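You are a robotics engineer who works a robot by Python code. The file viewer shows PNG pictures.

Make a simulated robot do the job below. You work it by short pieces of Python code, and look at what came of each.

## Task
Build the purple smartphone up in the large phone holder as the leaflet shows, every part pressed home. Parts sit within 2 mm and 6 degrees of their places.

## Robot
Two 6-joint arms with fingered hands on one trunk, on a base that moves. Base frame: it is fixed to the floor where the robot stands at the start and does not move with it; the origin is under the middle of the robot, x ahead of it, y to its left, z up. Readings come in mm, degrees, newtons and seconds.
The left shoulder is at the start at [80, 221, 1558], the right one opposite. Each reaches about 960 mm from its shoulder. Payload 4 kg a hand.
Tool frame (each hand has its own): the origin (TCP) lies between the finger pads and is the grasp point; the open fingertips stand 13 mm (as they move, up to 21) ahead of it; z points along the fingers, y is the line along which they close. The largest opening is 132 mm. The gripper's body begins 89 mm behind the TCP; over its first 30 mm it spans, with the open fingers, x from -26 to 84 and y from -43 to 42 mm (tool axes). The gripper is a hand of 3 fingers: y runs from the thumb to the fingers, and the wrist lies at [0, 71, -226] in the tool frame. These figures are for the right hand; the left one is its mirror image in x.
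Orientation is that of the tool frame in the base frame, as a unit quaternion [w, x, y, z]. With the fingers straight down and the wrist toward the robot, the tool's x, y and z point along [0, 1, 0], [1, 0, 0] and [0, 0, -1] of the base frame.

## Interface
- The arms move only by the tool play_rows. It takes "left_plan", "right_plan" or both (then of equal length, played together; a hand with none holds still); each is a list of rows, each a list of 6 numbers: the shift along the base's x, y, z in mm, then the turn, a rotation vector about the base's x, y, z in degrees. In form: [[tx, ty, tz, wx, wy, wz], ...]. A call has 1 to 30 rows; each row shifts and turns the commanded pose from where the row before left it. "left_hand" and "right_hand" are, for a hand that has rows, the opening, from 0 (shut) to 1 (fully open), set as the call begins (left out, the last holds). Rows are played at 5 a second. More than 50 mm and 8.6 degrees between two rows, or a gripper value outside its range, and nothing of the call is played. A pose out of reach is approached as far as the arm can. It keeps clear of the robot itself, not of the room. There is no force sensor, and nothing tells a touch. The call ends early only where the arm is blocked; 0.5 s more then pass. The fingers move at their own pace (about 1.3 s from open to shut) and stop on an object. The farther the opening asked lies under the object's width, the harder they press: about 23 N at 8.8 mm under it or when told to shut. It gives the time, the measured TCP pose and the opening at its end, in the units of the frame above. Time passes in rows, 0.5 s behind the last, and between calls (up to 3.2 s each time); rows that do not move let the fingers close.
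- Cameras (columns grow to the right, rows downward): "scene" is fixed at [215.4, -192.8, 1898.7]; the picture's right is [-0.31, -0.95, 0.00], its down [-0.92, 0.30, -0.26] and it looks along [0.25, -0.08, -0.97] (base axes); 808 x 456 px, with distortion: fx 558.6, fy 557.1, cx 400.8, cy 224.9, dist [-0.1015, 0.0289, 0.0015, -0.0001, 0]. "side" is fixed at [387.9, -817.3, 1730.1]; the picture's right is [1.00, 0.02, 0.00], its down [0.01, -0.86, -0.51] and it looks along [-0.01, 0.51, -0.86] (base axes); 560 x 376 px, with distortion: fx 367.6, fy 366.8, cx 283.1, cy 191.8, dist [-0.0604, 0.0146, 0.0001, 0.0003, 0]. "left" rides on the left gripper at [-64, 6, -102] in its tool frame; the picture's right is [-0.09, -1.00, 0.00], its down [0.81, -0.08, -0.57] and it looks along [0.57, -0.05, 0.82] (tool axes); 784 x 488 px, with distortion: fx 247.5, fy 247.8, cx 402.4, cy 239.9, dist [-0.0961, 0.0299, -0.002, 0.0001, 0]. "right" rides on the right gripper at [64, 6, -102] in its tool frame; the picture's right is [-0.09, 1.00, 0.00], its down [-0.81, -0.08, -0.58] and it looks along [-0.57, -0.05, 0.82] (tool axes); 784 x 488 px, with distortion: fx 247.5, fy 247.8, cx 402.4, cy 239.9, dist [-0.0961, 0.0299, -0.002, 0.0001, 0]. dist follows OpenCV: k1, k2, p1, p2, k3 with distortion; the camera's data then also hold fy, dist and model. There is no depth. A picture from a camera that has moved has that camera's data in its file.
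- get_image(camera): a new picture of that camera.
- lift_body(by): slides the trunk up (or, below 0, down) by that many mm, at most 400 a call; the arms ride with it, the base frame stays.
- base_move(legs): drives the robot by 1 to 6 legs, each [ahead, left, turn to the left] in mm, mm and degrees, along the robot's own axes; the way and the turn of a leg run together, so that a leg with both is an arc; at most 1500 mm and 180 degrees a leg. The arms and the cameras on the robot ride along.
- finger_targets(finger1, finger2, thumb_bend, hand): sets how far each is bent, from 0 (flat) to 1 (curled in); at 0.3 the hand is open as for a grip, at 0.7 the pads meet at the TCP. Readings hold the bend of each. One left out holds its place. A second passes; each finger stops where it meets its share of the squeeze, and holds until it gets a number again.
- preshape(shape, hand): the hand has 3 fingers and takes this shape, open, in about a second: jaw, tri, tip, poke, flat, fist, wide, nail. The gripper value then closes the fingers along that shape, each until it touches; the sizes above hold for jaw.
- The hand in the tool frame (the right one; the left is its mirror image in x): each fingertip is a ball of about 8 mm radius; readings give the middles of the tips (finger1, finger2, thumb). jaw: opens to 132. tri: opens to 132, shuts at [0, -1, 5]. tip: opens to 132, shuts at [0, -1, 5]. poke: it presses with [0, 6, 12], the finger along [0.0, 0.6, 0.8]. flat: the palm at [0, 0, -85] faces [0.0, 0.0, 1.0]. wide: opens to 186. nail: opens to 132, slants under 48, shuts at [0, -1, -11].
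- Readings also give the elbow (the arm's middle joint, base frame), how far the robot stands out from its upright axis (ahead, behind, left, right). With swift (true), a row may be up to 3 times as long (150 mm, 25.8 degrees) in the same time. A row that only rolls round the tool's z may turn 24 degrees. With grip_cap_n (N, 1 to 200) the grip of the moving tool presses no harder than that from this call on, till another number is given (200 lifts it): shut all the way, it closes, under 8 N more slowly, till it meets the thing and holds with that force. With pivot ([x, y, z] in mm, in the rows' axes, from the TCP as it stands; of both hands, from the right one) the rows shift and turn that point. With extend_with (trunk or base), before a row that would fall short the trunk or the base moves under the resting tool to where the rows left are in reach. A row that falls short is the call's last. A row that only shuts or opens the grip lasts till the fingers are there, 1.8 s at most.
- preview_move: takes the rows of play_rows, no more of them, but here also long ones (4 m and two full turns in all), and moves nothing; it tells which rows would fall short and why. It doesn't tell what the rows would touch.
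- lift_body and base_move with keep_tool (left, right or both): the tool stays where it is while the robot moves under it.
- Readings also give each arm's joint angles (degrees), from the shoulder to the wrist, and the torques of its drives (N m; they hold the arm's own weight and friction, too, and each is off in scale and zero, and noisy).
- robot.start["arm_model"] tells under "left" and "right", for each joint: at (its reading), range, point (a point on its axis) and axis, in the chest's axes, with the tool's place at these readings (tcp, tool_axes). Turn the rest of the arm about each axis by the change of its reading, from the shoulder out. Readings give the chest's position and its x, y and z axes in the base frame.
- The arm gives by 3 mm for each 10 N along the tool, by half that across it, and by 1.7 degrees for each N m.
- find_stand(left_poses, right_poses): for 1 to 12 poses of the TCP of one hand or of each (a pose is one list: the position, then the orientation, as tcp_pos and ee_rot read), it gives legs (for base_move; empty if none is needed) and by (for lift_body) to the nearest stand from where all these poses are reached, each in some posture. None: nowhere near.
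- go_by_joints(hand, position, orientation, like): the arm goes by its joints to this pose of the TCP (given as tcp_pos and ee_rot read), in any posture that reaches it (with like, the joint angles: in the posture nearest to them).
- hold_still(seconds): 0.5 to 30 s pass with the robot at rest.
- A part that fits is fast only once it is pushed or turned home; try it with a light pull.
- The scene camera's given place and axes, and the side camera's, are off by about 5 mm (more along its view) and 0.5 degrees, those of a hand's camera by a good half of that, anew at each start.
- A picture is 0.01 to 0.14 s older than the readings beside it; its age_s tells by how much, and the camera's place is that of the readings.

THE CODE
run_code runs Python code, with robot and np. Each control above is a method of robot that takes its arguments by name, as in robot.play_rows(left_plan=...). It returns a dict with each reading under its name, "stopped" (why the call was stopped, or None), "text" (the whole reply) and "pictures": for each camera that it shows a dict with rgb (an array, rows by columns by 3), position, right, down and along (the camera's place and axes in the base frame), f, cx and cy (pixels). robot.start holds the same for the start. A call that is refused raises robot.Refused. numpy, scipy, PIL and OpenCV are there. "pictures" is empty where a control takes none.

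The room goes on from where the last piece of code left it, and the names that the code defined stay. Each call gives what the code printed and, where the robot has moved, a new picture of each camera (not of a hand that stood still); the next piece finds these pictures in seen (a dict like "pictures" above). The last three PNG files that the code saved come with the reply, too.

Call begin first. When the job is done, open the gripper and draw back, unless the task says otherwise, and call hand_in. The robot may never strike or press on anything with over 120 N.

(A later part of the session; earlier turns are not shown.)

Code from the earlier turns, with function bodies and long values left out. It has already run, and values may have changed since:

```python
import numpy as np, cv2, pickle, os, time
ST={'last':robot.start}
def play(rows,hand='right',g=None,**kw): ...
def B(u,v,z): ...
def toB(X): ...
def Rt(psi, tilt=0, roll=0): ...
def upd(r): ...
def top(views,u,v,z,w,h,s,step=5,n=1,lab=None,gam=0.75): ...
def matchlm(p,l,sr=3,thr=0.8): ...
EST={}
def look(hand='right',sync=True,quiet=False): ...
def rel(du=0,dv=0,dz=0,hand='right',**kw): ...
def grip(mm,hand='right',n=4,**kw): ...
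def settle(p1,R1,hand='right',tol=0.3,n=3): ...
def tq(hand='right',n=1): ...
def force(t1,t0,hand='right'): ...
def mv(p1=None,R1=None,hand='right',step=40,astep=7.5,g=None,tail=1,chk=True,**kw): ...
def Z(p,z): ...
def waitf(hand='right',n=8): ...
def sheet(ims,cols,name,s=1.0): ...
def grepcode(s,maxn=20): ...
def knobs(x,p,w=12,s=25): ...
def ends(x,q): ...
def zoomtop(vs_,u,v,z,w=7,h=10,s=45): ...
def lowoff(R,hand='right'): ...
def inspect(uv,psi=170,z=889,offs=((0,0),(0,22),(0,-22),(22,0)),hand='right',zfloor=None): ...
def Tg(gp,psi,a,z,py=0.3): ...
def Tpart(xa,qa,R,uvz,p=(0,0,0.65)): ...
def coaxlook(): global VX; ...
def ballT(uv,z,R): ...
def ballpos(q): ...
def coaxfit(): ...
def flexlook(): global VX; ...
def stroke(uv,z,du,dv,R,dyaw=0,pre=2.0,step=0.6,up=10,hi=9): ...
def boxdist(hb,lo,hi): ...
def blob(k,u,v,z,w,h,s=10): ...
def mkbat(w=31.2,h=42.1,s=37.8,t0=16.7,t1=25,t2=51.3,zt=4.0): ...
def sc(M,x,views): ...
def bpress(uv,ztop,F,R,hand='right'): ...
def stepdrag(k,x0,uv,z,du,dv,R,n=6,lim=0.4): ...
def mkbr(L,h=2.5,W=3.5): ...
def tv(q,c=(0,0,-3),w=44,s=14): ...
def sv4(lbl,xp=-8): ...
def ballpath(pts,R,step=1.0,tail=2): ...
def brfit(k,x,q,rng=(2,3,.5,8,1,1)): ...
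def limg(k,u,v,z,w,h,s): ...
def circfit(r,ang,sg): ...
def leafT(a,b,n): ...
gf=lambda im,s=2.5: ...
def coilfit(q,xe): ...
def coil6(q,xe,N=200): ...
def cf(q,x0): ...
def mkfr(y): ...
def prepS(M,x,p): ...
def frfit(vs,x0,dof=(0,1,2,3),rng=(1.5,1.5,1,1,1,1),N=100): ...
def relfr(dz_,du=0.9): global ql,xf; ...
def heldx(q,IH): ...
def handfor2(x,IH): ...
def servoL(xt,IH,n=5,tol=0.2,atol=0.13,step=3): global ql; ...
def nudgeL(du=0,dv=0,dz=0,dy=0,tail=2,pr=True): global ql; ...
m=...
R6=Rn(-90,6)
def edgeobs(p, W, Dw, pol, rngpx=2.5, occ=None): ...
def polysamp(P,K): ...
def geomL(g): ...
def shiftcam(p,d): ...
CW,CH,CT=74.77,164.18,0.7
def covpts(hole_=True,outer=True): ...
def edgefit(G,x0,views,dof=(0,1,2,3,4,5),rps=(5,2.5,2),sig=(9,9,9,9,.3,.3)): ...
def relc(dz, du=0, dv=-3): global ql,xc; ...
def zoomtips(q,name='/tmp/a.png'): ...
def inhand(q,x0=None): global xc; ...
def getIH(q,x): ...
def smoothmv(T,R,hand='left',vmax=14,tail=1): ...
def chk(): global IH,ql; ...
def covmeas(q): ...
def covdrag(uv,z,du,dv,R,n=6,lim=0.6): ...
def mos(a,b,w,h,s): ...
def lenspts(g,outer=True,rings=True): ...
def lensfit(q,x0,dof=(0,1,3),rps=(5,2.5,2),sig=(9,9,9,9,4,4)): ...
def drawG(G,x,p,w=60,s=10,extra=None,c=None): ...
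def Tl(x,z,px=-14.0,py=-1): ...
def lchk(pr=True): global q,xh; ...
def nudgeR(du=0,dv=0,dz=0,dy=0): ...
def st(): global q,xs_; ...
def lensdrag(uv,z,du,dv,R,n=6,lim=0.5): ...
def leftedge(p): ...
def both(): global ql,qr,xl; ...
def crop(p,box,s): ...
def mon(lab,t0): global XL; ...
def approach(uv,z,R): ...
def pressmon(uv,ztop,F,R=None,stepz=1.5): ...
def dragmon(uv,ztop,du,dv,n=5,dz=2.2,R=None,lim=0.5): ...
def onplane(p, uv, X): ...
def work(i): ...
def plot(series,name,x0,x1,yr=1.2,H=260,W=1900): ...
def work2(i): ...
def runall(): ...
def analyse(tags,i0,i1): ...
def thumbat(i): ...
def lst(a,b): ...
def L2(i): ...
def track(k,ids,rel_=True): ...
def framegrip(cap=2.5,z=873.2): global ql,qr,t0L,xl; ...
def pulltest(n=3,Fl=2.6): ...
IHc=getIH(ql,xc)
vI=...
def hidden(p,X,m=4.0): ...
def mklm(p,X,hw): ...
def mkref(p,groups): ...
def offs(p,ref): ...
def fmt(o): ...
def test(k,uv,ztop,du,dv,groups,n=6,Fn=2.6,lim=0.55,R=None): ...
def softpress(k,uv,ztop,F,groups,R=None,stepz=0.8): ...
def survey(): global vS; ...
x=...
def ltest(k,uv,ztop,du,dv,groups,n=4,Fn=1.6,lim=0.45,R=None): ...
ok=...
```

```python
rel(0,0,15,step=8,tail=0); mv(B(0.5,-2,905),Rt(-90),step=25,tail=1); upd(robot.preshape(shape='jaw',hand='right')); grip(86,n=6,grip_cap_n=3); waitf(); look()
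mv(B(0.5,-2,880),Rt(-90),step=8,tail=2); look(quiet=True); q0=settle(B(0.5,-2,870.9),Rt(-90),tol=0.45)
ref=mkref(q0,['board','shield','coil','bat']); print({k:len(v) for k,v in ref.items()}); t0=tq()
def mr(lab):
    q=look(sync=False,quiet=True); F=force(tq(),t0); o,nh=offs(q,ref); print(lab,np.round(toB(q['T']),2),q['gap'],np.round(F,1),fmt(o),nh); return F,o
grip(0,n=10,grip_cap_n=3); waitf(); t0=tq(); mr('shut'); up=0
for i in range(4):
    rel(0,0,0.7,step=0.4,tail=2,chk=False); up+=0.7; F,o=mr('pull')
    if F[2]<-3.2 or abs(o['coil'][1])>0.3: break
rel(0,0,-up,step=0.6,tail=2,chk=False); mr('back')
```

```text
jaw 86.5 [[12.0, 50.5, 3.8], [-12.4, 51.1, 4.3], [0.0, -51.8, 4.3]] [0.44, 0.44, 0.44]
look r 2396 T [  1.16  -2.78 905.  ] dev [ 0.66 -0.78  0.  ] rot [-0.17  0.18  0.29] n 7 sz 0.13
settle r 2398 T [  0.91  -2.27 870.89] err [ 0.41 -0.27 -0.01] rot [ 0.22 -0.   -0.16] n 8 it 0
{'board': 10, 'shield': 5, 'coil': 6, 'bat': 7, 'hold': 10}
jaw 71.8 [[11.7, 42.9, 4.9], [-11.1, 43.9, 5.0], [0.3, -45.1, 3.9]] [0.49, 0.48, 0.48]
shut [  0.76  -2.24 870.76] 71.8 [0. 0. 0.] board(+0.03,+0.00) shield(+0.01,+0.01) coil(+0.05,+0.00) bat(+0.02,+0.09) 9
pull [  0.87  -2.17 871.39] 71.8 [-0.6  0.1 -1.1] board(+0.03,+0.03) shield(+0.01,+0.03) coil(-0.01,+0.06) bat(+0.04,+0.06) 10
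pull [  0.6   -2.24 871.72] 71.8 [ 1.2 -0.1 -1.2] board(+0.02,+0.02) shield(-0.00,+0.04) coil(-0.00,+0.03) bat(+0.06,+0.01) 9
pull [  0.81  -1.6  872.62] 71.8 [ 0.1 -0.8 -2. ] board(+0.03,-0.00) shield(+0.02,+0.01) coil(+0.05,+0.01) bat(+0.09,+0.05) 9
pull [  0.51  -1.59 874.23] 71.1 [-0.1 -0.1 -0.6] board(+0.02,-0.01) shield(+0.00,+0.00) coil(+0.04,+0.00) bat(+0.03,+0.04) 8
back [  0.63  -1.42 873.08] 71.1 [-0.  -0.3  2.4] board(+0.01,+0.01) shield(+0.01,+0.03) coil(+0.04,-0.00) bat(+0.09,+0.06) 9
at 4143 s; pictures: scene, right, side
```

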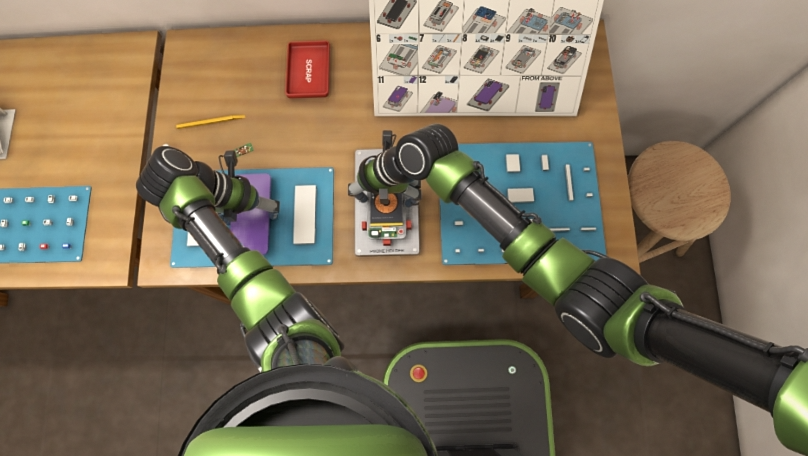

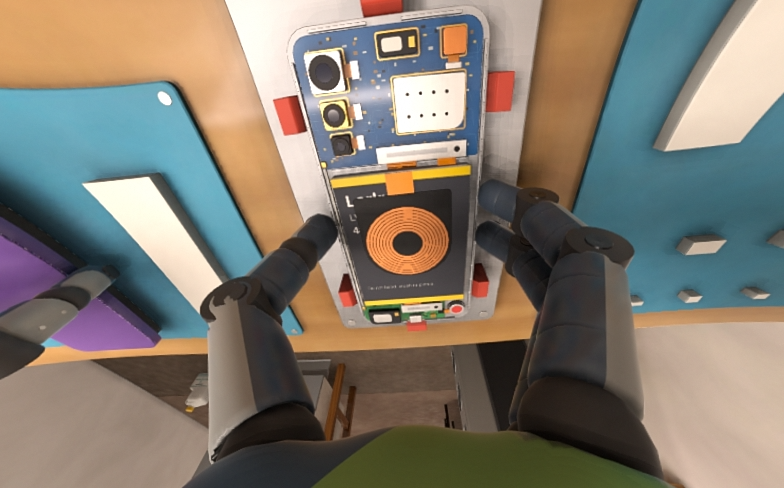

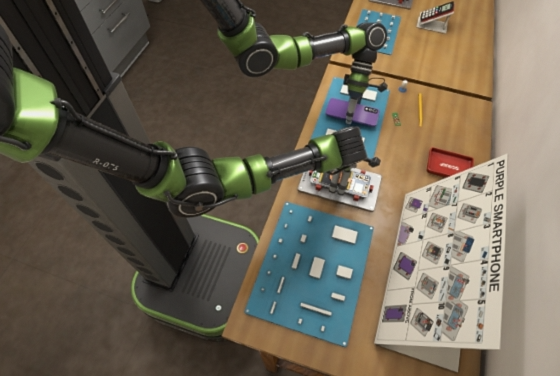

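```python
grip(0,n=5,grip_cap_n=7); mr('cap7')
for i in range(6):
    rel(0,0,-0.6,step=0.6,tail=2,chk=False); F,o=mr('push')
    if F[2]>8: break
for c in (5,3.5,2,1):
    grip(0,n=4,grip_cap_n=c); mr('cap%g'%c)
grip(88,n=10); waitf(); mr('open')
rel(0,0,30,step=8,tail=1,chk=False); look(quiet=True)
survey()
```

```text
cap7 [  0.48  -1.39 873.12] 68.7 [ 0.5 -0.8  4. ] board(+0.00,+0.01) shield(+0.00,+0.01) coil(+0.02,+0.01) bat(+0.08,+0.07) 9
push [  0.46  -1.38 873.12] 68.7 [ 0.3 -0.7  3.7] board(+0.01,-0.01) shield(+0.00,+0.00) coil(+0.04,-0.01) bat(+0.08,+0.08) 9
push [  0.36  -1.35 872.52] 68.8 [ 0.7 -1.   4.8] board(+0.02,-0.03) shield(+0.02,+0.00) coil(+0.02,-0.03) bat(+0.05,+0.02) 9
push [  0.25  -1.35 872.3 ] 69.2 [ 1.3 -1.3  5.8] board(-0.01,-0.02) shield(-0.02,+0.01) coil(-0.01,-0.01) bat(+0.03,+0.04) 9
push [  0.21  -1.31 872.11] 69.2 [ 1.2 -1.3  5.6] board(-0.00,-0.03) shield(-0.01,+0.01) coil(+0.01,-0.01) bat(+0.10,-0.03) 10
push [  0.22  -1.3  872.13] 69.2 [ 1.3 -1.4  5.9] board(+0.00,-0.01) shield(-0.00,+0.01) coil(+0.01,+0.01) bat(+0.09,+0.03) 10
push [  0.26  -1.21 871.45] 69.3 [ 1.4 -1.4  6.8] board(+0.04,-0.04) shield(+0.02,-0.01) coil(+0.02,-0.03) bat(+0.07,+0.05) 9
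cap5 [  0.32  -1.49 871.19] 69.2 [ 1.3 -0.   5.5] board(-0.01,-0.02) shield(+0.01,+0.02) coil(+0.01,+0.03) bat(+0.09,+0.08) 8
cap3.5 [  0.39  -1.57 871.01] 69.8 [ 1.3 -0.   5.4] board(+0.02,-0.01) shield(+0.01,+0.01) coil(+0.04,+0.02) bat(+0.07,+0.02) 9
cap2 [  0.18  -1.76 870.48] 70.4 [0.9 0.1 4.3] board(+0.01,-0.02) shield(+0.03,-0.01) coil(+0.02,-0.06) bat(+0.01,+0.04) 9
cap1 [  0.25  -1.76 869.78] 71.8 [ 1.  -0.1  3.8] board(+0.01,+0.01) shield(+0.02,+0.02) coil(+0.02,+0.02) bat(-0.00,+0.03) 9
jaw 86.4 [[12.4, 51.8, 4.4], [-12.1, 51.4, 5.5], [0.8, -53.5, 3.5]] [0.44, 0.44, 0.44]
open [  0.21  -2.16 868.55] 86.4 [-0.9 -0.1  0.7] board(+0.02,+0.03) shield(-0.00,+0.05) coil(+0.04,+0.05) bat(+0.05,+0.10) 10
2418 10 board(+0.01,+0.04) shield(-0.01,+0.02) cam1(+0.01,+0.02) cam2(-0.00,+0.02) cam3(-0.04,+0.03) fcam(-0.07,+0.02) ear(-0.02,+0.01) br1(+0.03,+0.06) flex(+0.00,+0.11) coax(-0.04,+0.03)
2419 4 coil(+0.12,+0.37) bat(+0.07,+0.15)
2420 6 sub(-0.06,-0.03) br2(-0.10,-0.04) spk(-0.01,-0.01) vib(-0.06,-0.09) flex(-0.06,-0.05) coax(+0.01,-0.04) bat(-0.02,-0.05)
at 4162 s; pictures: scene, right, side
```

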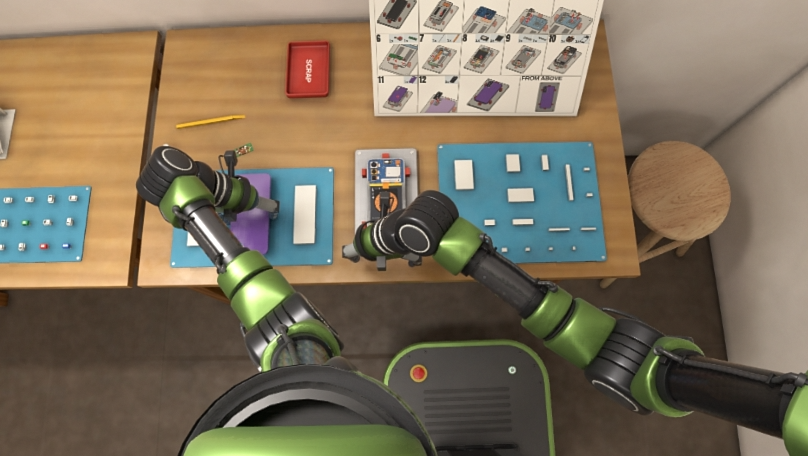

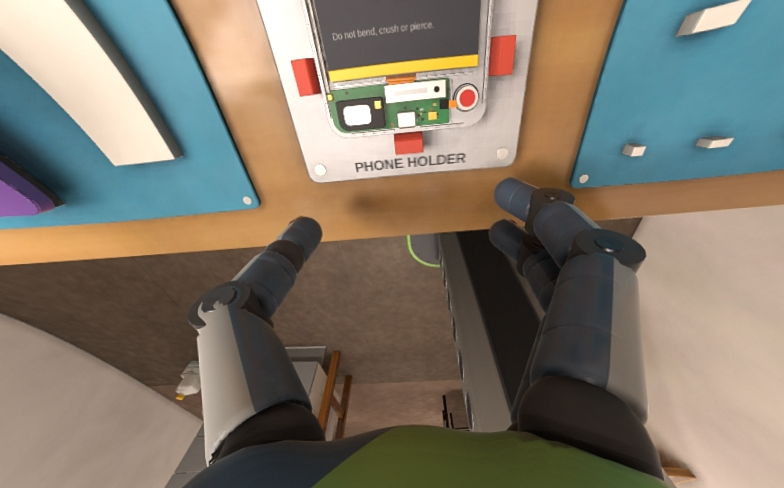

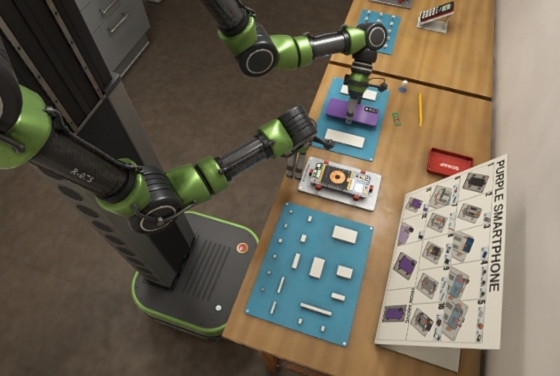

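```python
vv_=inspect((0,-15),psi=-90,z=890,offs=((0,0),(0,20)))+inspect((0,50),psi=-90,z=890,offs=((0,-15),))
for p,p0 in ((vS[1],vI[3]),(vv_[0],vI[3]),(vv_[2],vI[1])):
    r=mkref(p0,['coil','bat']); print(p['id'])
    for g_ in ('coil','bat'):
        print('  ',g_,[(np.round(toB(l['X'])[:2]).tolist(),None if (m:=matchlm(p,l,2.2,0.8)) is None else np.round(onplane(p,m,l['X']),2).tolist()) for l in r[g_]])
sheet([top(vv_[0],0,-10,871.8,84,84,11,step=5),top(vI[3],0,-10,871.8,84,84,11,step=5)],2,'/tmp/a.png')
```

```text
2419
   coil [([8.0, -11.0], [0.21, 0.35]), ([21.0, -11.0], [0.35, 0.17]), ([1.0, 9.0], [0.1, 0.31])]
   bat [([-23.0, 14.0], [0.18, 0.35]), ([-22.0, 6.0], [0.15, 0.29]), ([-15.0, -42.0], [0.02, 0.12]), ([8.0, -42.0], [-0.0, 0.05]), ([-22.0, -42.0], [0.19, 0.03]), ([31.0, -57.0], [0.17, -0.06])]
2421
   coil [([8.0, -11.0], [0.16, 0.07]), ([21.0, -11.0], [0.24, 0.15]), ([1.0, 9.0], [0.22, 0.15])]
   bat [([-23.0, 14.0], [0.16, 0.14]), ([-22.0, 6.0], [0.1, 0.18]), ([-15.0, -42.0], [0.12, 0.02]), ([8.0, -42.0], [1.05, 0.02]), ([-22.0, -42.0], [0.27, -0.06]), ([31.0, -57.0], [0.05, -0.08])]
2423
   coil [([6.0, 24.0], [0.06, -0.09]), ([-5.0, 24.0], [0.02, -0.1]), ([6.0, 18.0], [0.03, -0.06]), ([8.0, -11.0], [0.05, -0.23]), ([21.0, -11.0], [-0.01, -1.8]), ([1.0, 9.0], [1.37, -0.03])]
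   bat [([-23.0, 14.0], [0.05, -0.08]), ([-22.0, 6.0], [-0.01, -0.11]), ([-15.0, -42.0], [0.5, -0.22]), ([8.0, -42.0], [1.55, -0.05]), ([-22.0, -42.0], [0.53, -0.18]), ([31.0, -57.0], [0.11, 0.06]), ([32.0, 26.0], [0.02, -0.05])]
at 4164 s; pictures: scene, right, side, a.png
```

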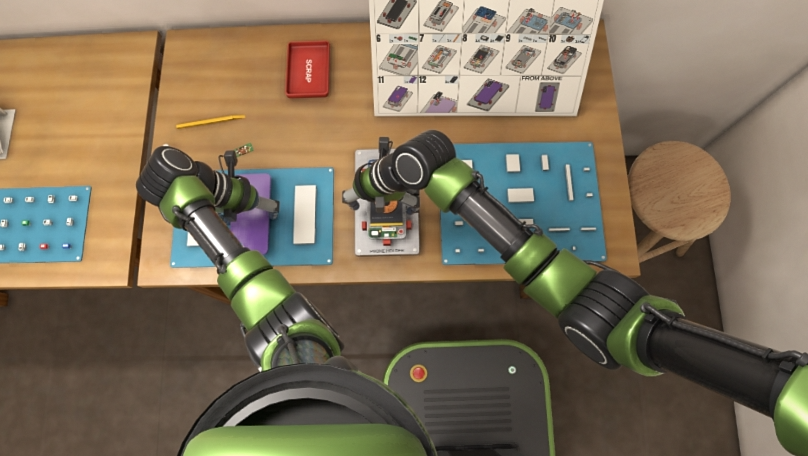

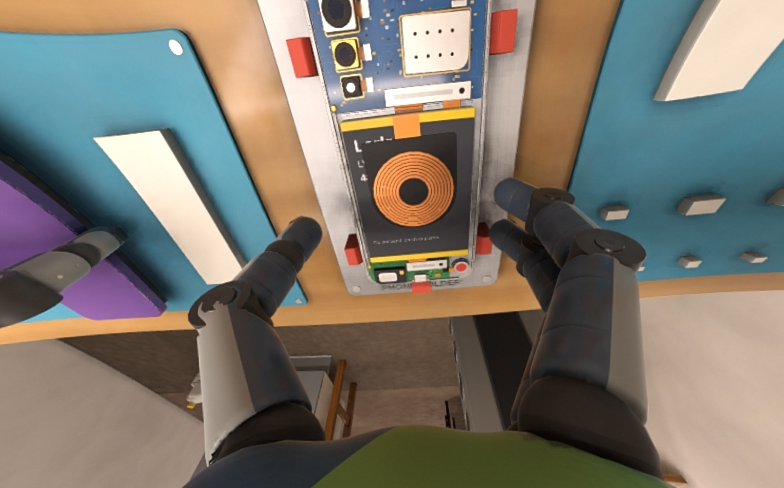

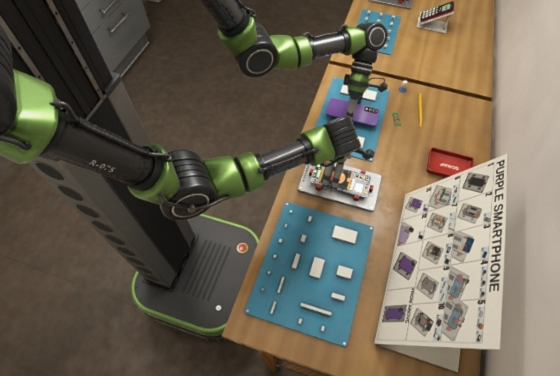

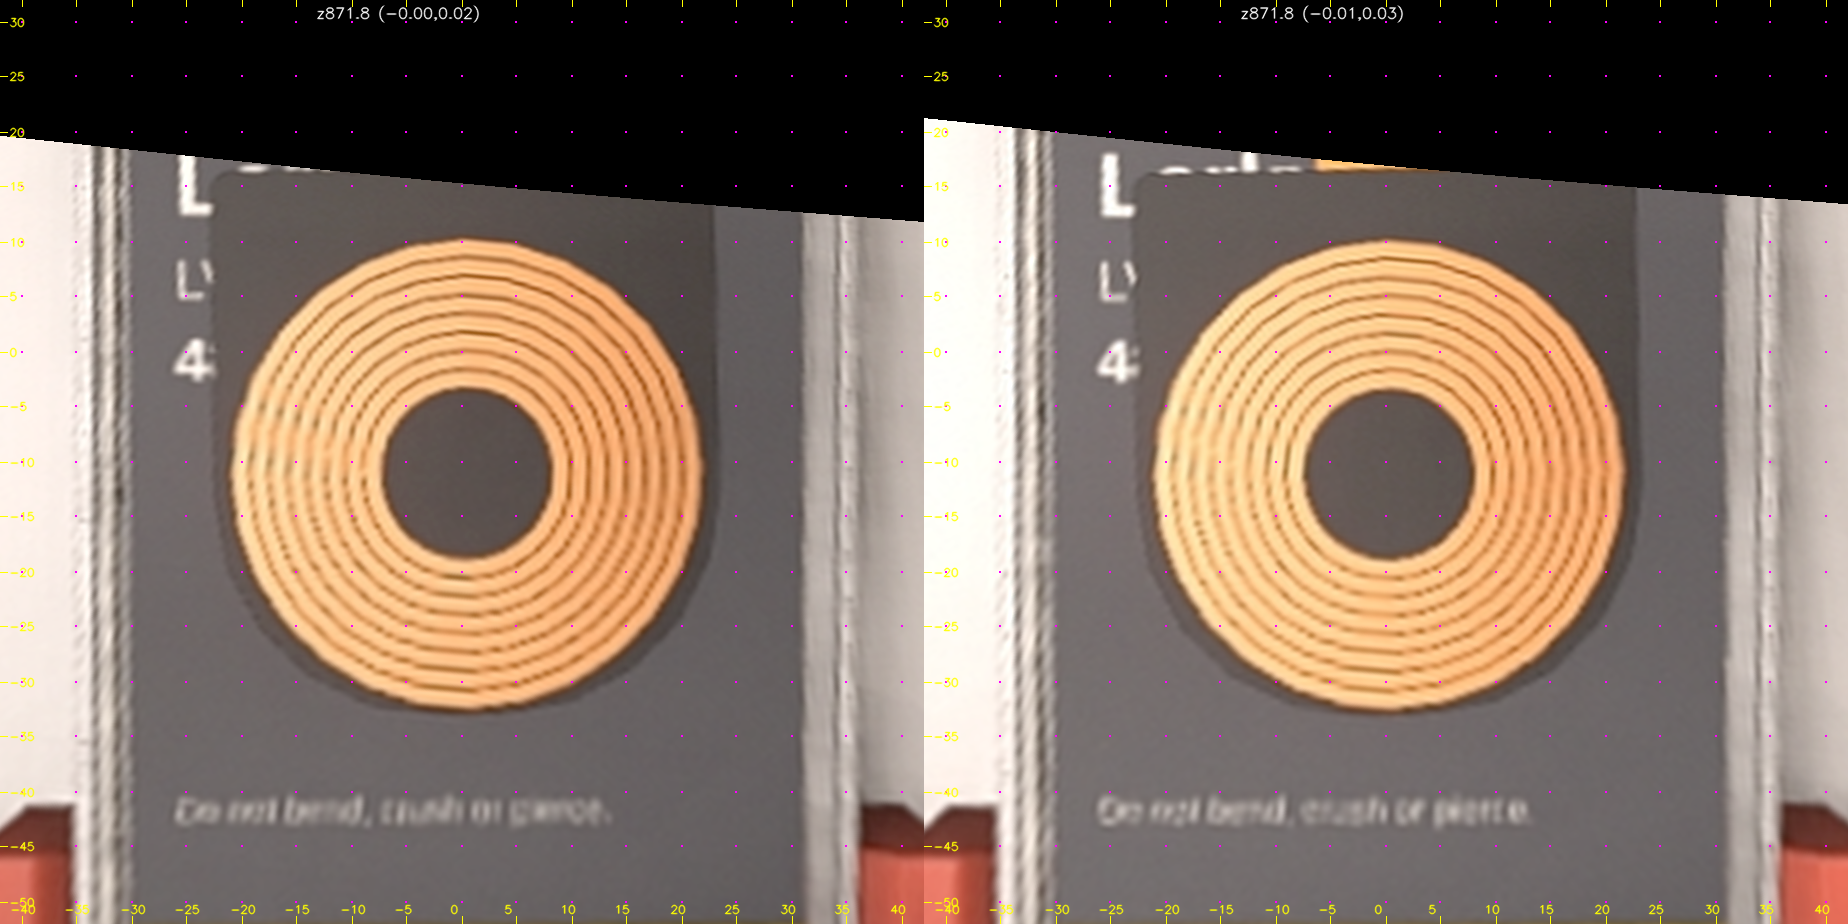

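```python
rel(0,0,12,step=8,tail=0); mv(B(165,-10,905),Rt(-90),step=30,tail=2); qr=look(quiet=True)
ql=look('left'); xc=edgefit(covpts(False),heldx(ql,IHc),[ql],sig=(9,9,9,9,3,3)); print(np.round(heldx(ql,IHc),2),np.round(xc,2),edgefit.q)
IH=getIH(ql,xc)
smoothmv(*handfor2([-263.7,-25,893,0,0,0],IH),hand='left',vmax=7,tail=1); ql=look('left',quiet=True)
smoothmv(*handfor2([0.5,-0.2,893,-0.1,0,0],IH),hand='left',vmax=14,tail=2); ql=look('left'); print(np.round(heldx(ql,IH),2))
smoothmv(*handfor2([0.5,-0.2,879.5,-0.1,0,0],IH),hand='left',vmax=3,tail=2); ql=look('left'); x=heldx(ql,IH); print(np.round(x,2))
t0L=tq('left'); xl=np.array([-22.3,54.8,879.5,-0.4,0,0]); both()
```

```text
look l 2425 T [-263.95  -28.48  865.05] dev [-0.59 -0.05  0.43] rot [ 0.01  0.02 -0.  ] n 0 sz 0.55
[-264.45  -26.31  863.43    0.17    0.2    -0.31] [-264.47  -26.3   863.55    0.15    0.02   -0.34] (66, 0.17)
Traceback (most recent call last):
  File "code458", line 4, in <module>
    smoothmv(*handfor2([-263.7,-25,893,0,0,0],IH),hand='left',vmax=7,tail=1); ql=look('left',quiet=True)
    ~~~~~~~~^^^^^^^^^^^^^^^^^^^^^^^^^^^^^^^^^^^^^^^^^^^^^^^^^^^^^^^^^^^^^^^^
  File "code383", line 9, in smoothmv
    if m<0.5 or e>1 or cl<5 or lf<10: raise Exception('path not ok %s'%((m,e,cl,lf),))
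                                      ^^^^^^^^^^^^^^^^^^^^^^^^^^^^^^^^^^^^^^^^^^^^^^^^
Exception: path not ok (np.float64(-0.983888288170391), np.float64(2.4339207653405625e-13), np.float64(284.14275879918245), np.float64(281.53119619907164))
at 4167 s; pictures: scene, right, side
```

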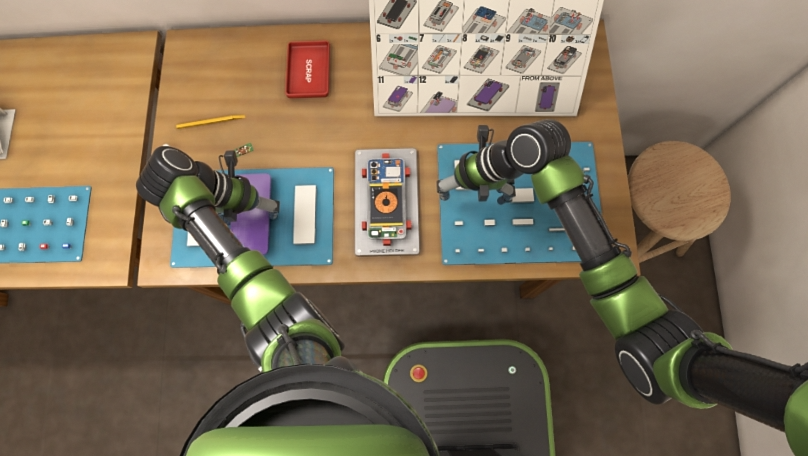

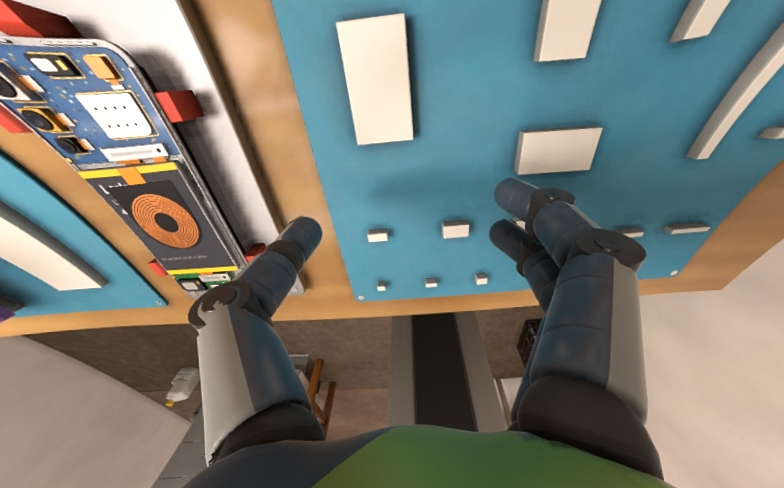

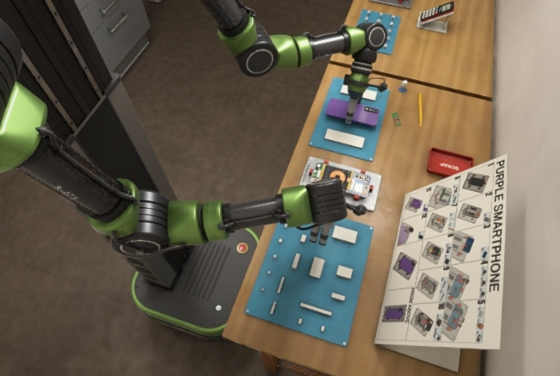

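```python
smoothmv(*handfor2([-200,12,895,0,0,0],IH),hand='left',vmax=8,tail=1); ql=look('left',quiet=True)
smoothmv(*handfor2([0.5,-0.2,893,-0.1,0,0],IH),hand='left',vmax=14,tail=2); ql=look('left'); print(np.round(heldx(ql,IH),2))
smoothmv(*handfor2([0.5,-0.2,879.5,-0.1,0,0],IH),hand='left',vmax=3,tail=2); ql=look('left'); x=heldx(ql,IH); print(np.round(x,2))
t0L=tq('left'); xl=np.array([-22.3,54.8,879.5,-0.4,0,0]); both()
```

```text
look l 2427 T [  1.33  -2.44 895.65] dev [ 0.31 -0.05  1.14] rot [ 0.18 -0.26  0.11] n 3 sz 0.19
[  0.81  -0.25 894.15   0.01   0.18  -0.26]
look l 2428 T [  0.61  -2.72 881.11] dev [-0.4  -0.34  0.1 ] rot [0.19 0.18 0.12] n 7 sz 0.09
[  0.09  -0.53 879.61   0.02   0.19   0.18]
T [  0.6   -2.73 881.1 ] 7 gap 71.3 lens [-22.84  54.39 879.99  -0.27] (152, 0.71) F [0. 0. 0.]
at 4178 s; pictures: scene, left, side
```

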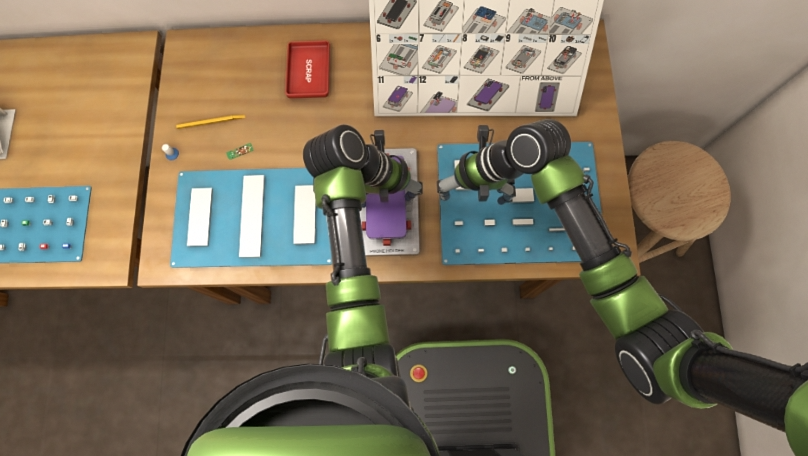

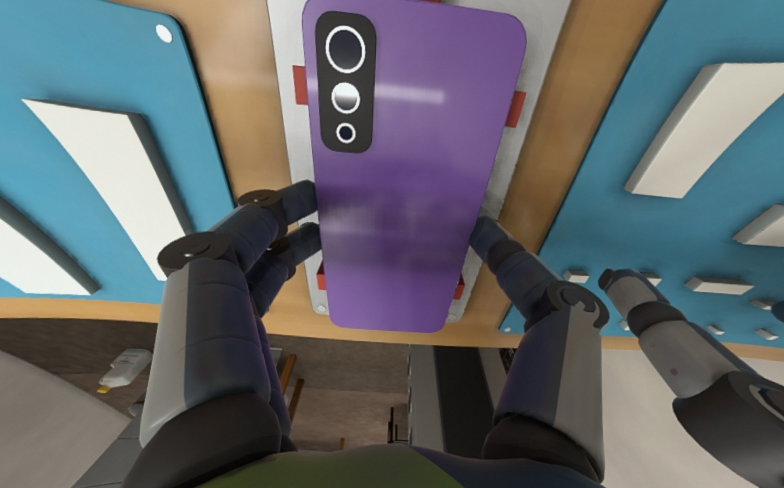

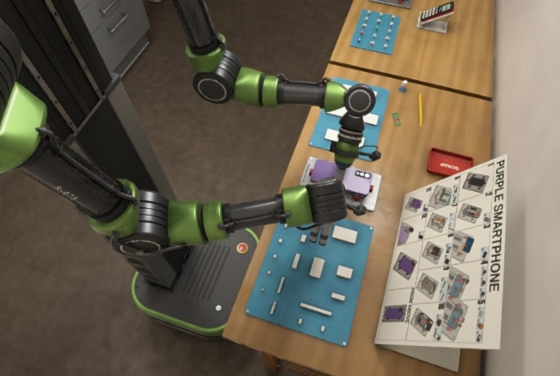

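```python
tg=np.array([0.5,-0.15,0,-0.08])
x=nudgeL(0.3,0.3,-3.0,-0.05)
for i in range(4):
    e=tg-x[:4]
    if np.abs(e[:2]).max()<0.25 and abs(e[3])<0.2 and x[2]<875.2: break
    x=nudgeL(0.6*e[0]*(abs(e[0])>0.15),0.6*e[1]*(abs(e[1])>0.15),max(-1.5,min(0,874.8-x[2])),0.5*e[3]*(abs(e[3])>0.15))
xl[2]=x[2]; both()
```

```text
[  0.66   0.58 876.73   0.04   0.17   0.24] F [-0.3 -0.3  1.2] gap 71.3
[  0.18  -0.48 874.96   0.01   0.21   0.22] F [-0.1  0.   0.3] gap 71.3
[  0.68  -0.57 874.08  -0.     0.18   0.2 ] F [-0.   0.1  0.3] gap 71.3
[  0.27   0.27 874.3    0.03   0.22   0.14] F [-0.1 -0.2  0.4] gap 71.3
[  0.82   0.11 874.42   0.03   0.24   0.15] F [-0.3  0.3  0.5] gap 71.3
T [  1.33  -2.08 875.9 ] 8 gap 71.3 lens [-22.17  55.04 874.5   -0.24] (163, 0.79) F [-0.3  0.3  0.5]
at 4182 s; pictures: scene, left, side
```

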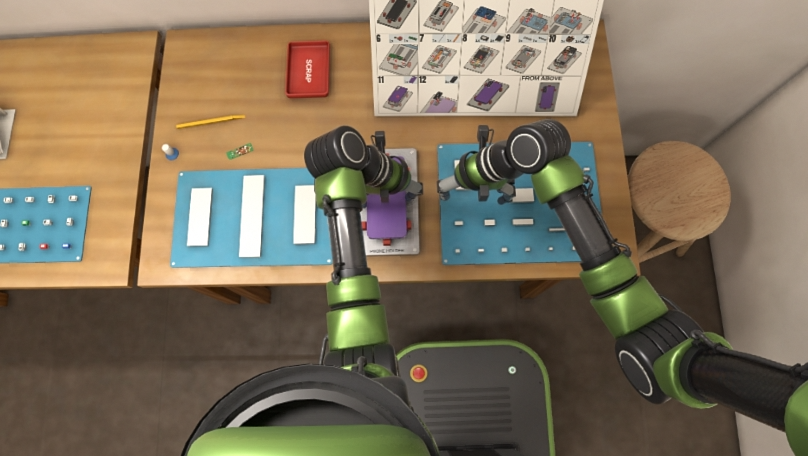

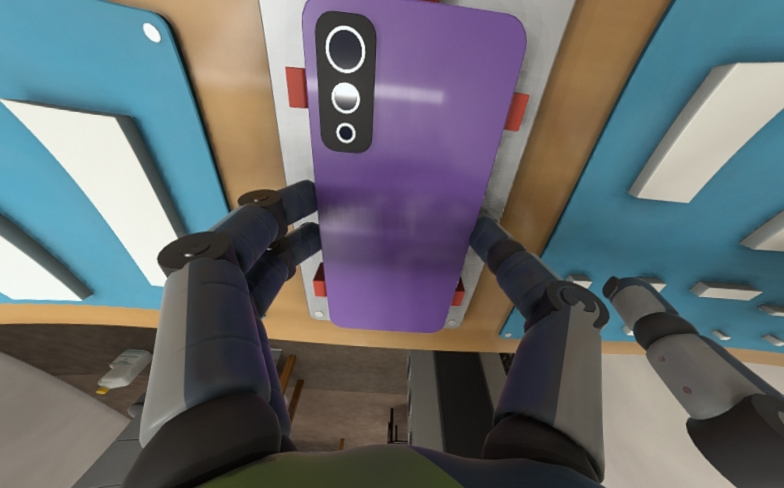

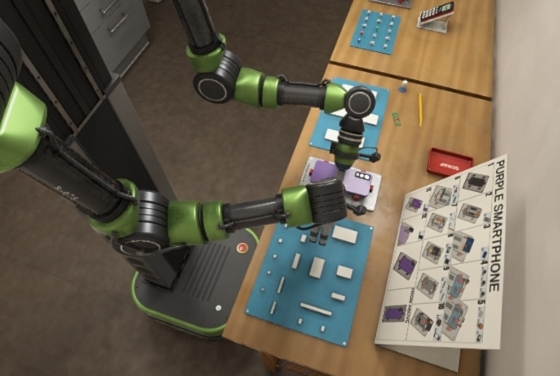

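```python
for i in range(5):
    rel(-0.12 if i==0 else 0,-0.1 if i==0 else 0,-0.6,'left',step=0.6,tail=2,chk=False); both()
    if force(tq('left'),t0L,'left')[2]>2.5: break
```

```text
T [  0.94  -2.08 875.05] 8 gap 71.3 lens [-22.5   55.02 873.73  -0.29] (163, 0.76) F [-0.1  0.1  0.7]
T [  1.34  -2.12 874.36] 7 gap 71.3 lens [-22.13  55.04 872.71  -0.42] (166, 0.79) F [-0.6  0.2  0.8]
T [  1.39  -2.19 874.35] 8 gap 71.3 lens [-22.07  54.99 872.75  -0.43] (165, 0.78) F [-0.8 -0.2  1.4]
T [  1.1   -2.29 873.77] 7 gap 71.3 lens [-22.41  54.82 872.38  -0.29] (168, 0.79) F [0.1 0.  0.7]
T [  1.4   -2.28 873.48] 7 gap 70.9 lens [-22.33  54.85 872.48  -0.3 ] (168, 0.77) F [-1.   0.2  1.9]
at 4186 s; pictures: scene, side
```

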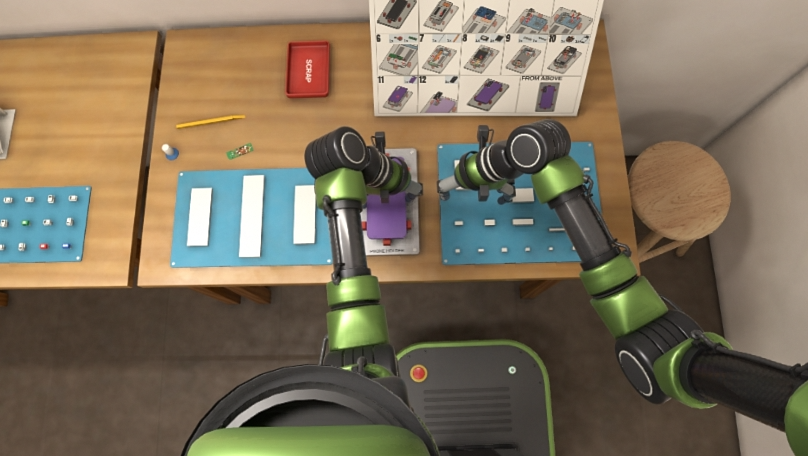

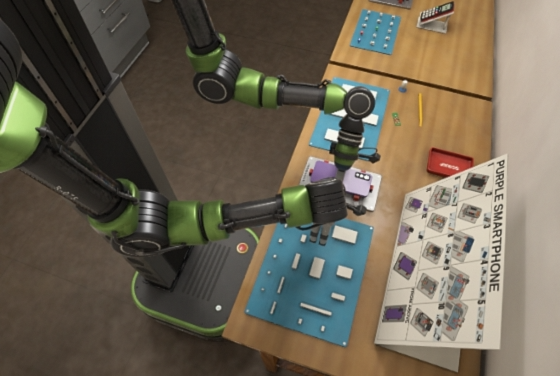

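```python
import inspect
both()
grip(0,'left',n=6,grip_cap_n=7); waitf('left'); both()
for i in range(8):
    F=force(tq('left'),t0L,'left')
    if F[2]>=6.5: break
    rel(0,0,-0.6,'left',step=0.6,tail=2,chk=False); both()
```

```text
T [  1.41  -2.27 873.48] 7 gap 70.9 lens [-22.33  54.86 872.47  -0.3 ] (168, 0.77) F [-1.   0.2  1.9]
jaw 69.8 [[-12.4, 44.0, 5.1], [11.8, 43.8, 5.0], [0.4, -43.8, 3.5]] [0.48, 0.48, 0.49]
T [  1.53  -2.34 873.32] 8 gap 69.8 lens [-22.38  54.82 872.42  -0.33] (169, 0.77) F [-0.4  0.4  1.7]
T [  1.26  -2.35 873.19] 8 gap 69.8 lens [-22.42  54.8  872.44  -0.32] (168, 0.77) F [0.4 0.7 1.8]
T [  1.17  -2.42 872.95] 7 gap 69.7 lens [-22.43  54.75 872.51  -0.31] (167, 0.8) F [0.4 0.  4.5]
T [  1.13  -2.38 872.92] 7 gap 69.7 lens [-22.42  54.75 872.5   -0.33] (168, 0.78) F [0.6 0.1 4.5]
T [  1.13  -2.34 872.82] 7 gap 69.7 lens [-22.4   54.77 872.54  -0.34] (166, 0.77) F [ 0.2 -0.1  5.7]
T [  1.39  -2.29 872.4 ] 7 gap 69.8 lens [-22.41  54.76 872.49  -0.32] (166, 0.79) F [-1.4 -0.5  7.2]
at 4193 s; pictures: scene, side
```

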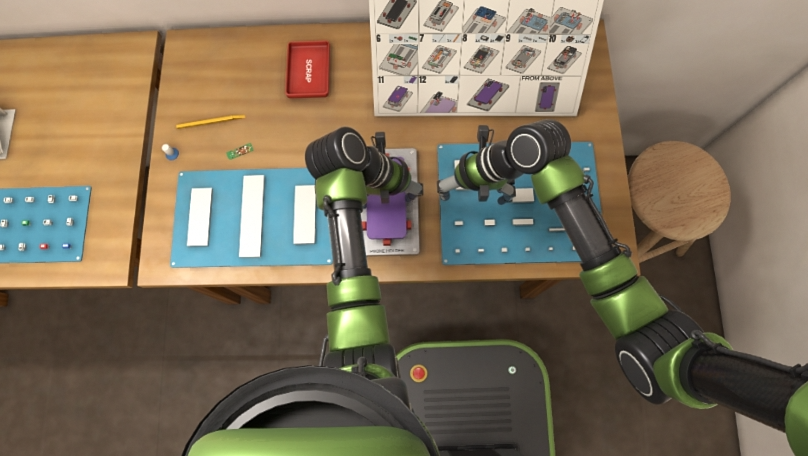

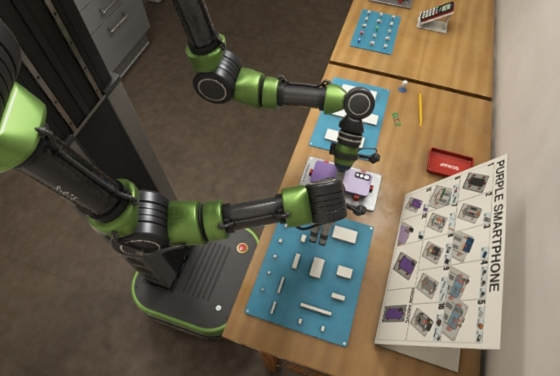

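```python
play([[0]*6]*4,'left'); both()
for c in (5,3.5,2,1):
    grip(0,'left',n=5,grip_cap_n=c); print('cap',c); both()
grip(86,'left',n=8); waitf('left'); both()
```

```text
T [  1.4   -2.29 872.4 ] 7 gap 69.8 lens [-22.42  54.77 872.46  -0.3 ] (168, 0.8) F [-1.3 -0.5  6.9]
cap 5
T [  1.41  -2.32 872.33] 7 gap 70.4 lens [-22.45  54.73 872.49  -0.23] (168, 0.82) F [-1.5 -0.2  6.7]
cap 3.5
T [  1.4   -2.35 872.17] 7 gap 70.8 lens [-22.46  54.72 872.45  -0.25] (168, 0.83) F [-1.5 -0.1  6.7]
cap 2
T [  1.31  -2.45 871.  ] 7 gap 71.2 lens [-22.43  54.75 872.54  -0.29] (168, 0.8) F [0.  0.1 4.2]
cap 1
T [  1.1   -2.53 870.41] 7 gap 71.6 lens [-22.37  54.74 872.53  -0.3 ] (168, 0.81) F [-0.2  0.   3.4]
jaw 85.5 [[-12.7, 50.4, 4.8], [12.1, 51.1, 5.4], [-0.3, -52.4, 4.2]] [0.44, 0.44, 0.45]
T [  0.99  -2.49 869.85] 7 gap 85.5 lens [-22.43  54.74 872.51  -0.31] (168, 0.81) F [-0.5  0.2  1.1]
at 4201 s; pictures: scene, left, side
```

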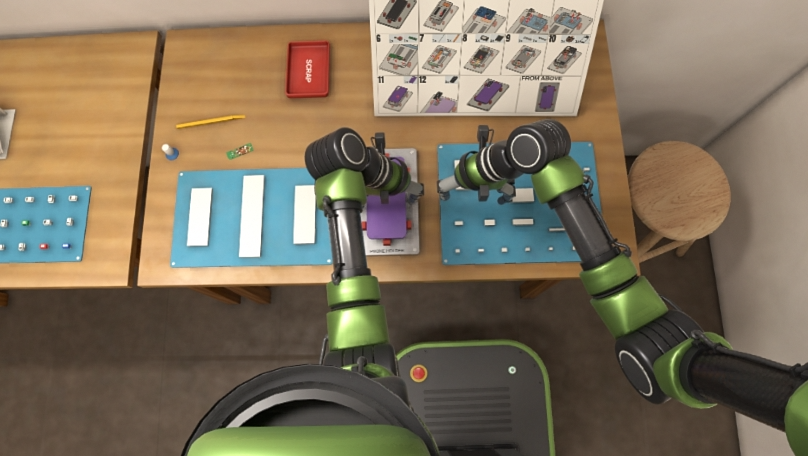

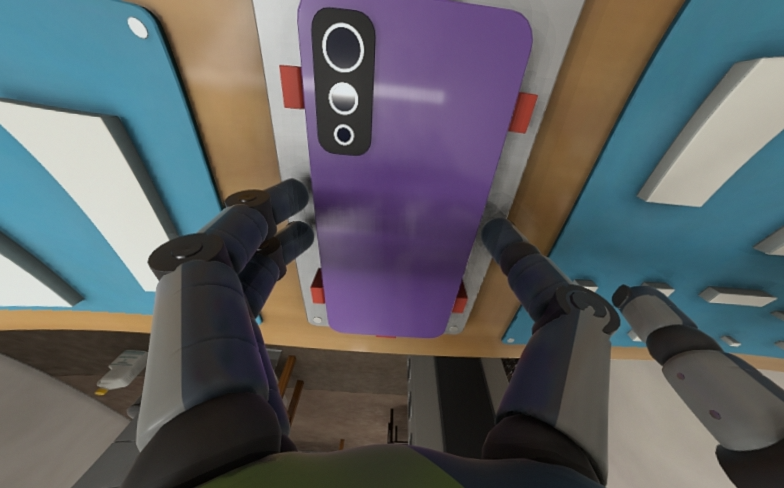

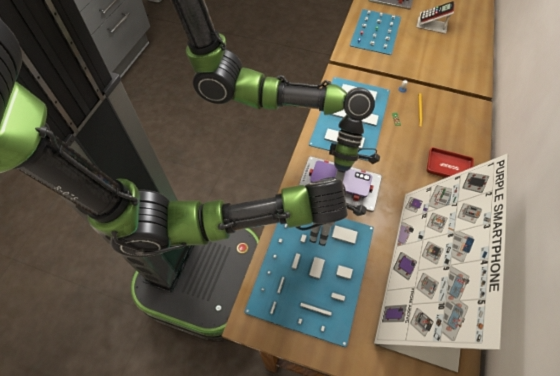

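```python
ql=look('left',quiet=True)
framegrip(cap=1.2)
```

```text
settle l 2477 T [ -0.12  -1.87 873.23] err [-0.52  0.53  0.03] rot [ 0.26 -0.01 -0.26] n 7 it 2
T [ -0.12  -1.86 873.23] 7 gap 85.5 lens [-22.43  54.73 872.52  -0.31] (168, 0.78) F [0. 0. 0.]
jaw 74.0 [[-11.3, 43.9, 5.3], [12.2, 43.9, 4.6], [1.1, -46.8, 4.0]] [0.48, 0.48, 0.47]
T [  0.06  -2.11 873.68] 7 gap 74.0 lens [-22.4   54.72 872.48  -0.33] (168, 0.8) F [0. 0. 0.]
at 4207 s; pictures: scene, left, side
```

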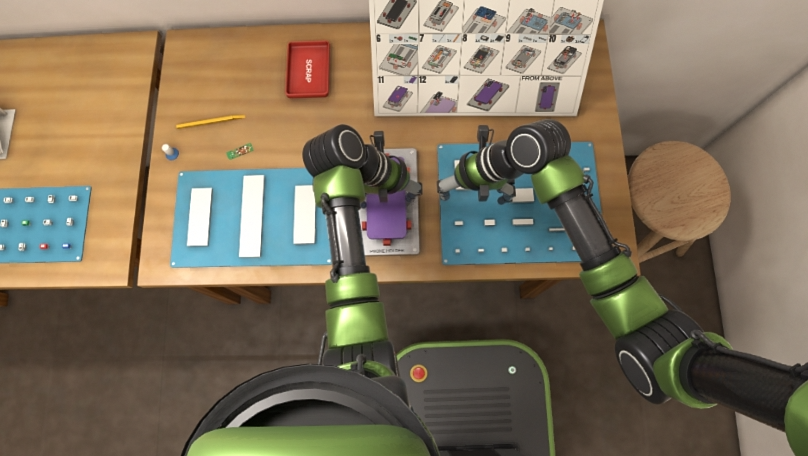

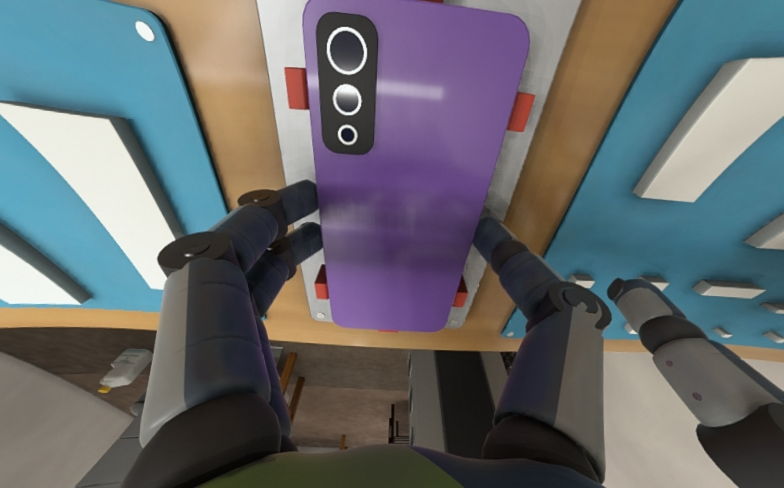

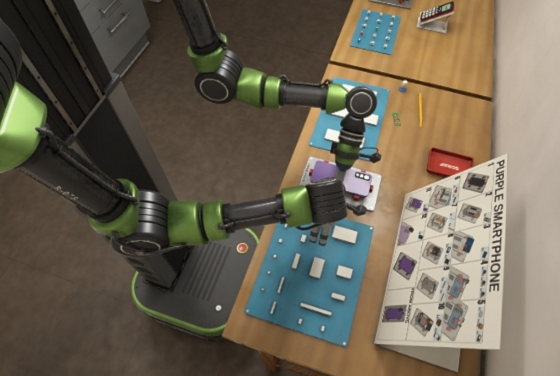

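```python
grip(0,'left',n=10,grip_cap_n=1.5); waitf('left'); both()
```

```text
jaw 74.0 [[-11.3, 43.9, 5.3], [12.2, 43.9, 4.6], [1.1, -46.8, 4.0]] [0.48, 0.48, 0.47]
T [  0.06  -2.1  873.69] 7 gap 74.0 lens [-22.41  54.73 872.47  -0.33] (168, 0.81) F [ 0.2  0.3 -1.3]
at 4210 s; pictures: scene, side
```

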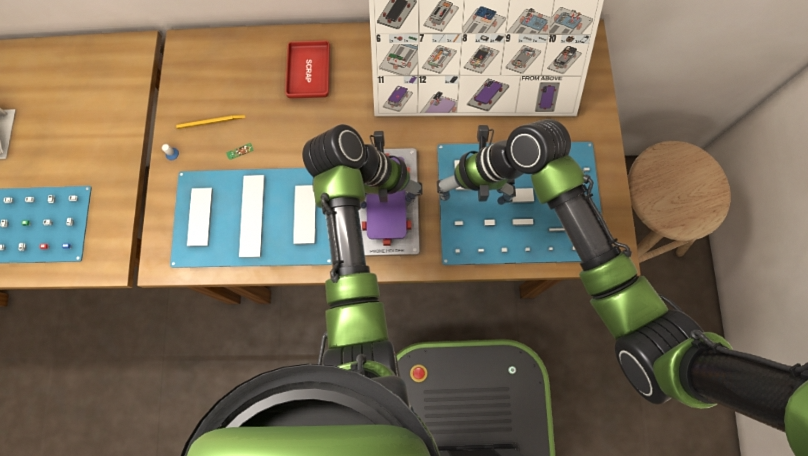

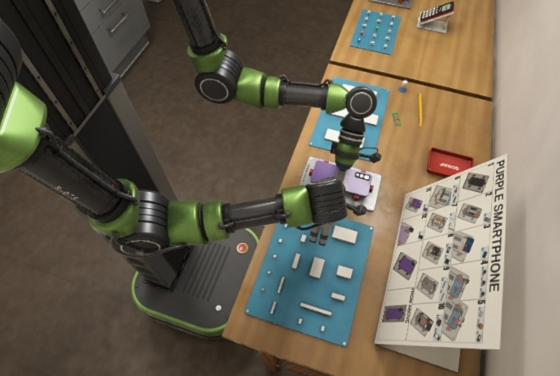

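```python
print(CW,CH,CT)
grip(0,'left',n=10,grip_cap_n=2.0); waitf('left'); both()
```

```text
74.77 164.18 0.7
jaw 73.2 [[-11.3, 43.9, 5.3], [12.2, 43.9, 4.6], [1.1, -46.8, 4.0]] [0.48, 0.48, 0.47]
T [  0.07  -2.11 873.65] 7 gap 73.2 lens [-22.41  54.72 872.46  -0.33] (169, 0.81) F [-0.1  0.1  0.1]
at 4213 s; pictures: scene, side
```

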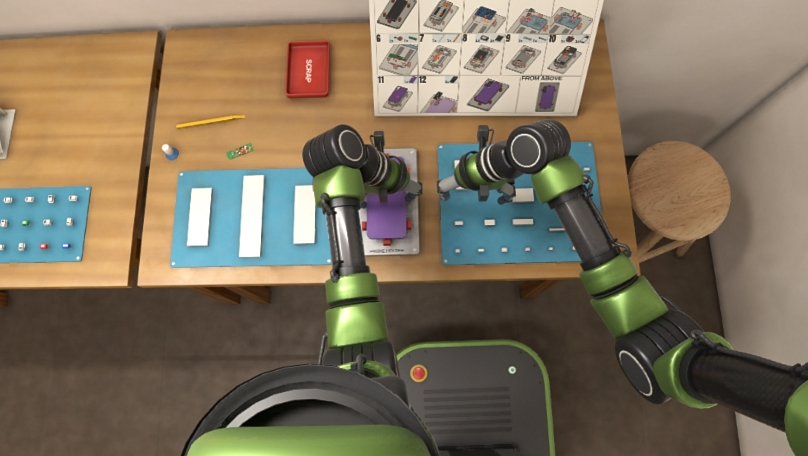

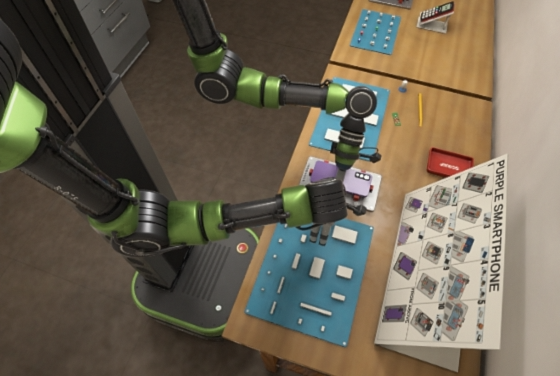

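```python
t0L=np.mean([ (play([[0]*6],'left'),tq('left'))[1] for i in range(3)],0)
print(pulltest(n=3,Fl=1.8))
```

```text
T [ -0.24  -2.11 874.3 ] 7 gap 73.1 lens [-22.46  54.74 872.46  -0.32] (168, 0.8) F [ 0.6  0.6 -2.1]
T [ -0.42  -2.16 873.76] 7 gap 73.1 lens [-22.43  54.75 872.51  -0.29] (166, 0.8) F [ 1.2  0.3 -0.3]
True
at 4215 s; pictures: scene, side
```

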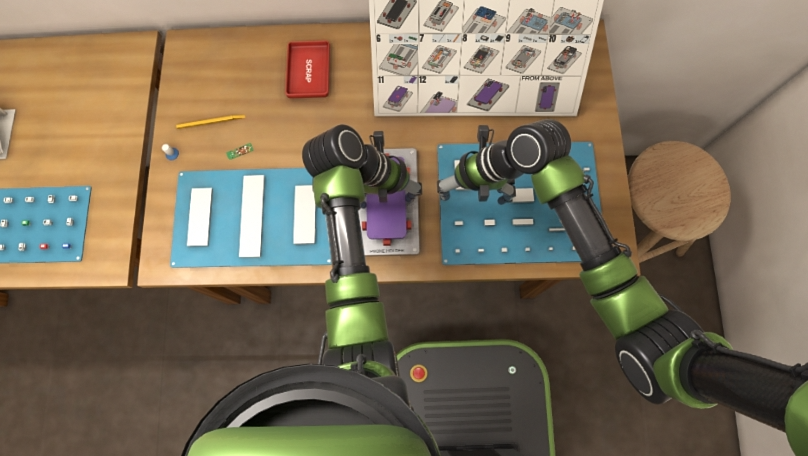

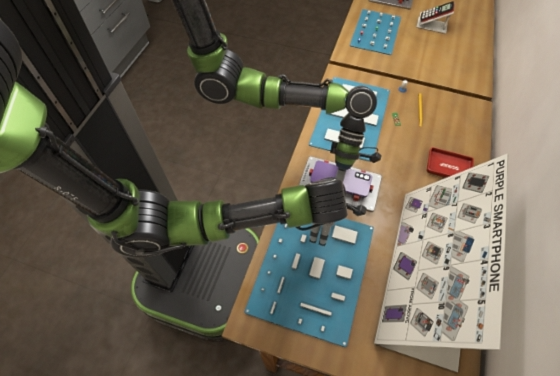

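```python
grip(0,'left',n=5,grip_cap_n=1.4); both()
z0=xl[2]
for i in range(4):
    rel(0,0,0.7,'left',step=0.35,tail=2); both(); print('   tips',ST['last'].get('left_fingertips',None) if False else '')
    if xl[2]>z0+0.5: print('RISES'); break
    if force(tq('left'),t0L,'left')[2]<-3: print('force lim'); break
waitf('left')
```

```text
T [ -0.42  -2.17 873.73] 7 gap 73.1 lens [-22.43  54.75 872.54  -0.27] (168, 0.79) F [ 1.3  0.5 -0.3]
T [ -0.07  -2.23 873.79] 7 gap 73.2 lens [-22.43  54.75 872.49  -0.29] (168, 0.79) F [-0.7  0.4  0.5]
   tips 
T [ -0.31  -2.14 874.39] 7 gap 73.3 lens [-22.41  54.74 872.5   -0.32] (168, 0.79) F [ 1.2  0.7 -3. ]
   tips 
force lim
jaw 73.3 [[-11.3, 43.9, 5.3], [11.6, 44.0, 5.8], [1.1, -46.8, 4.0]] [0.48, 0.48, 0.47]
at 4219 s; pictures: scene, side
```

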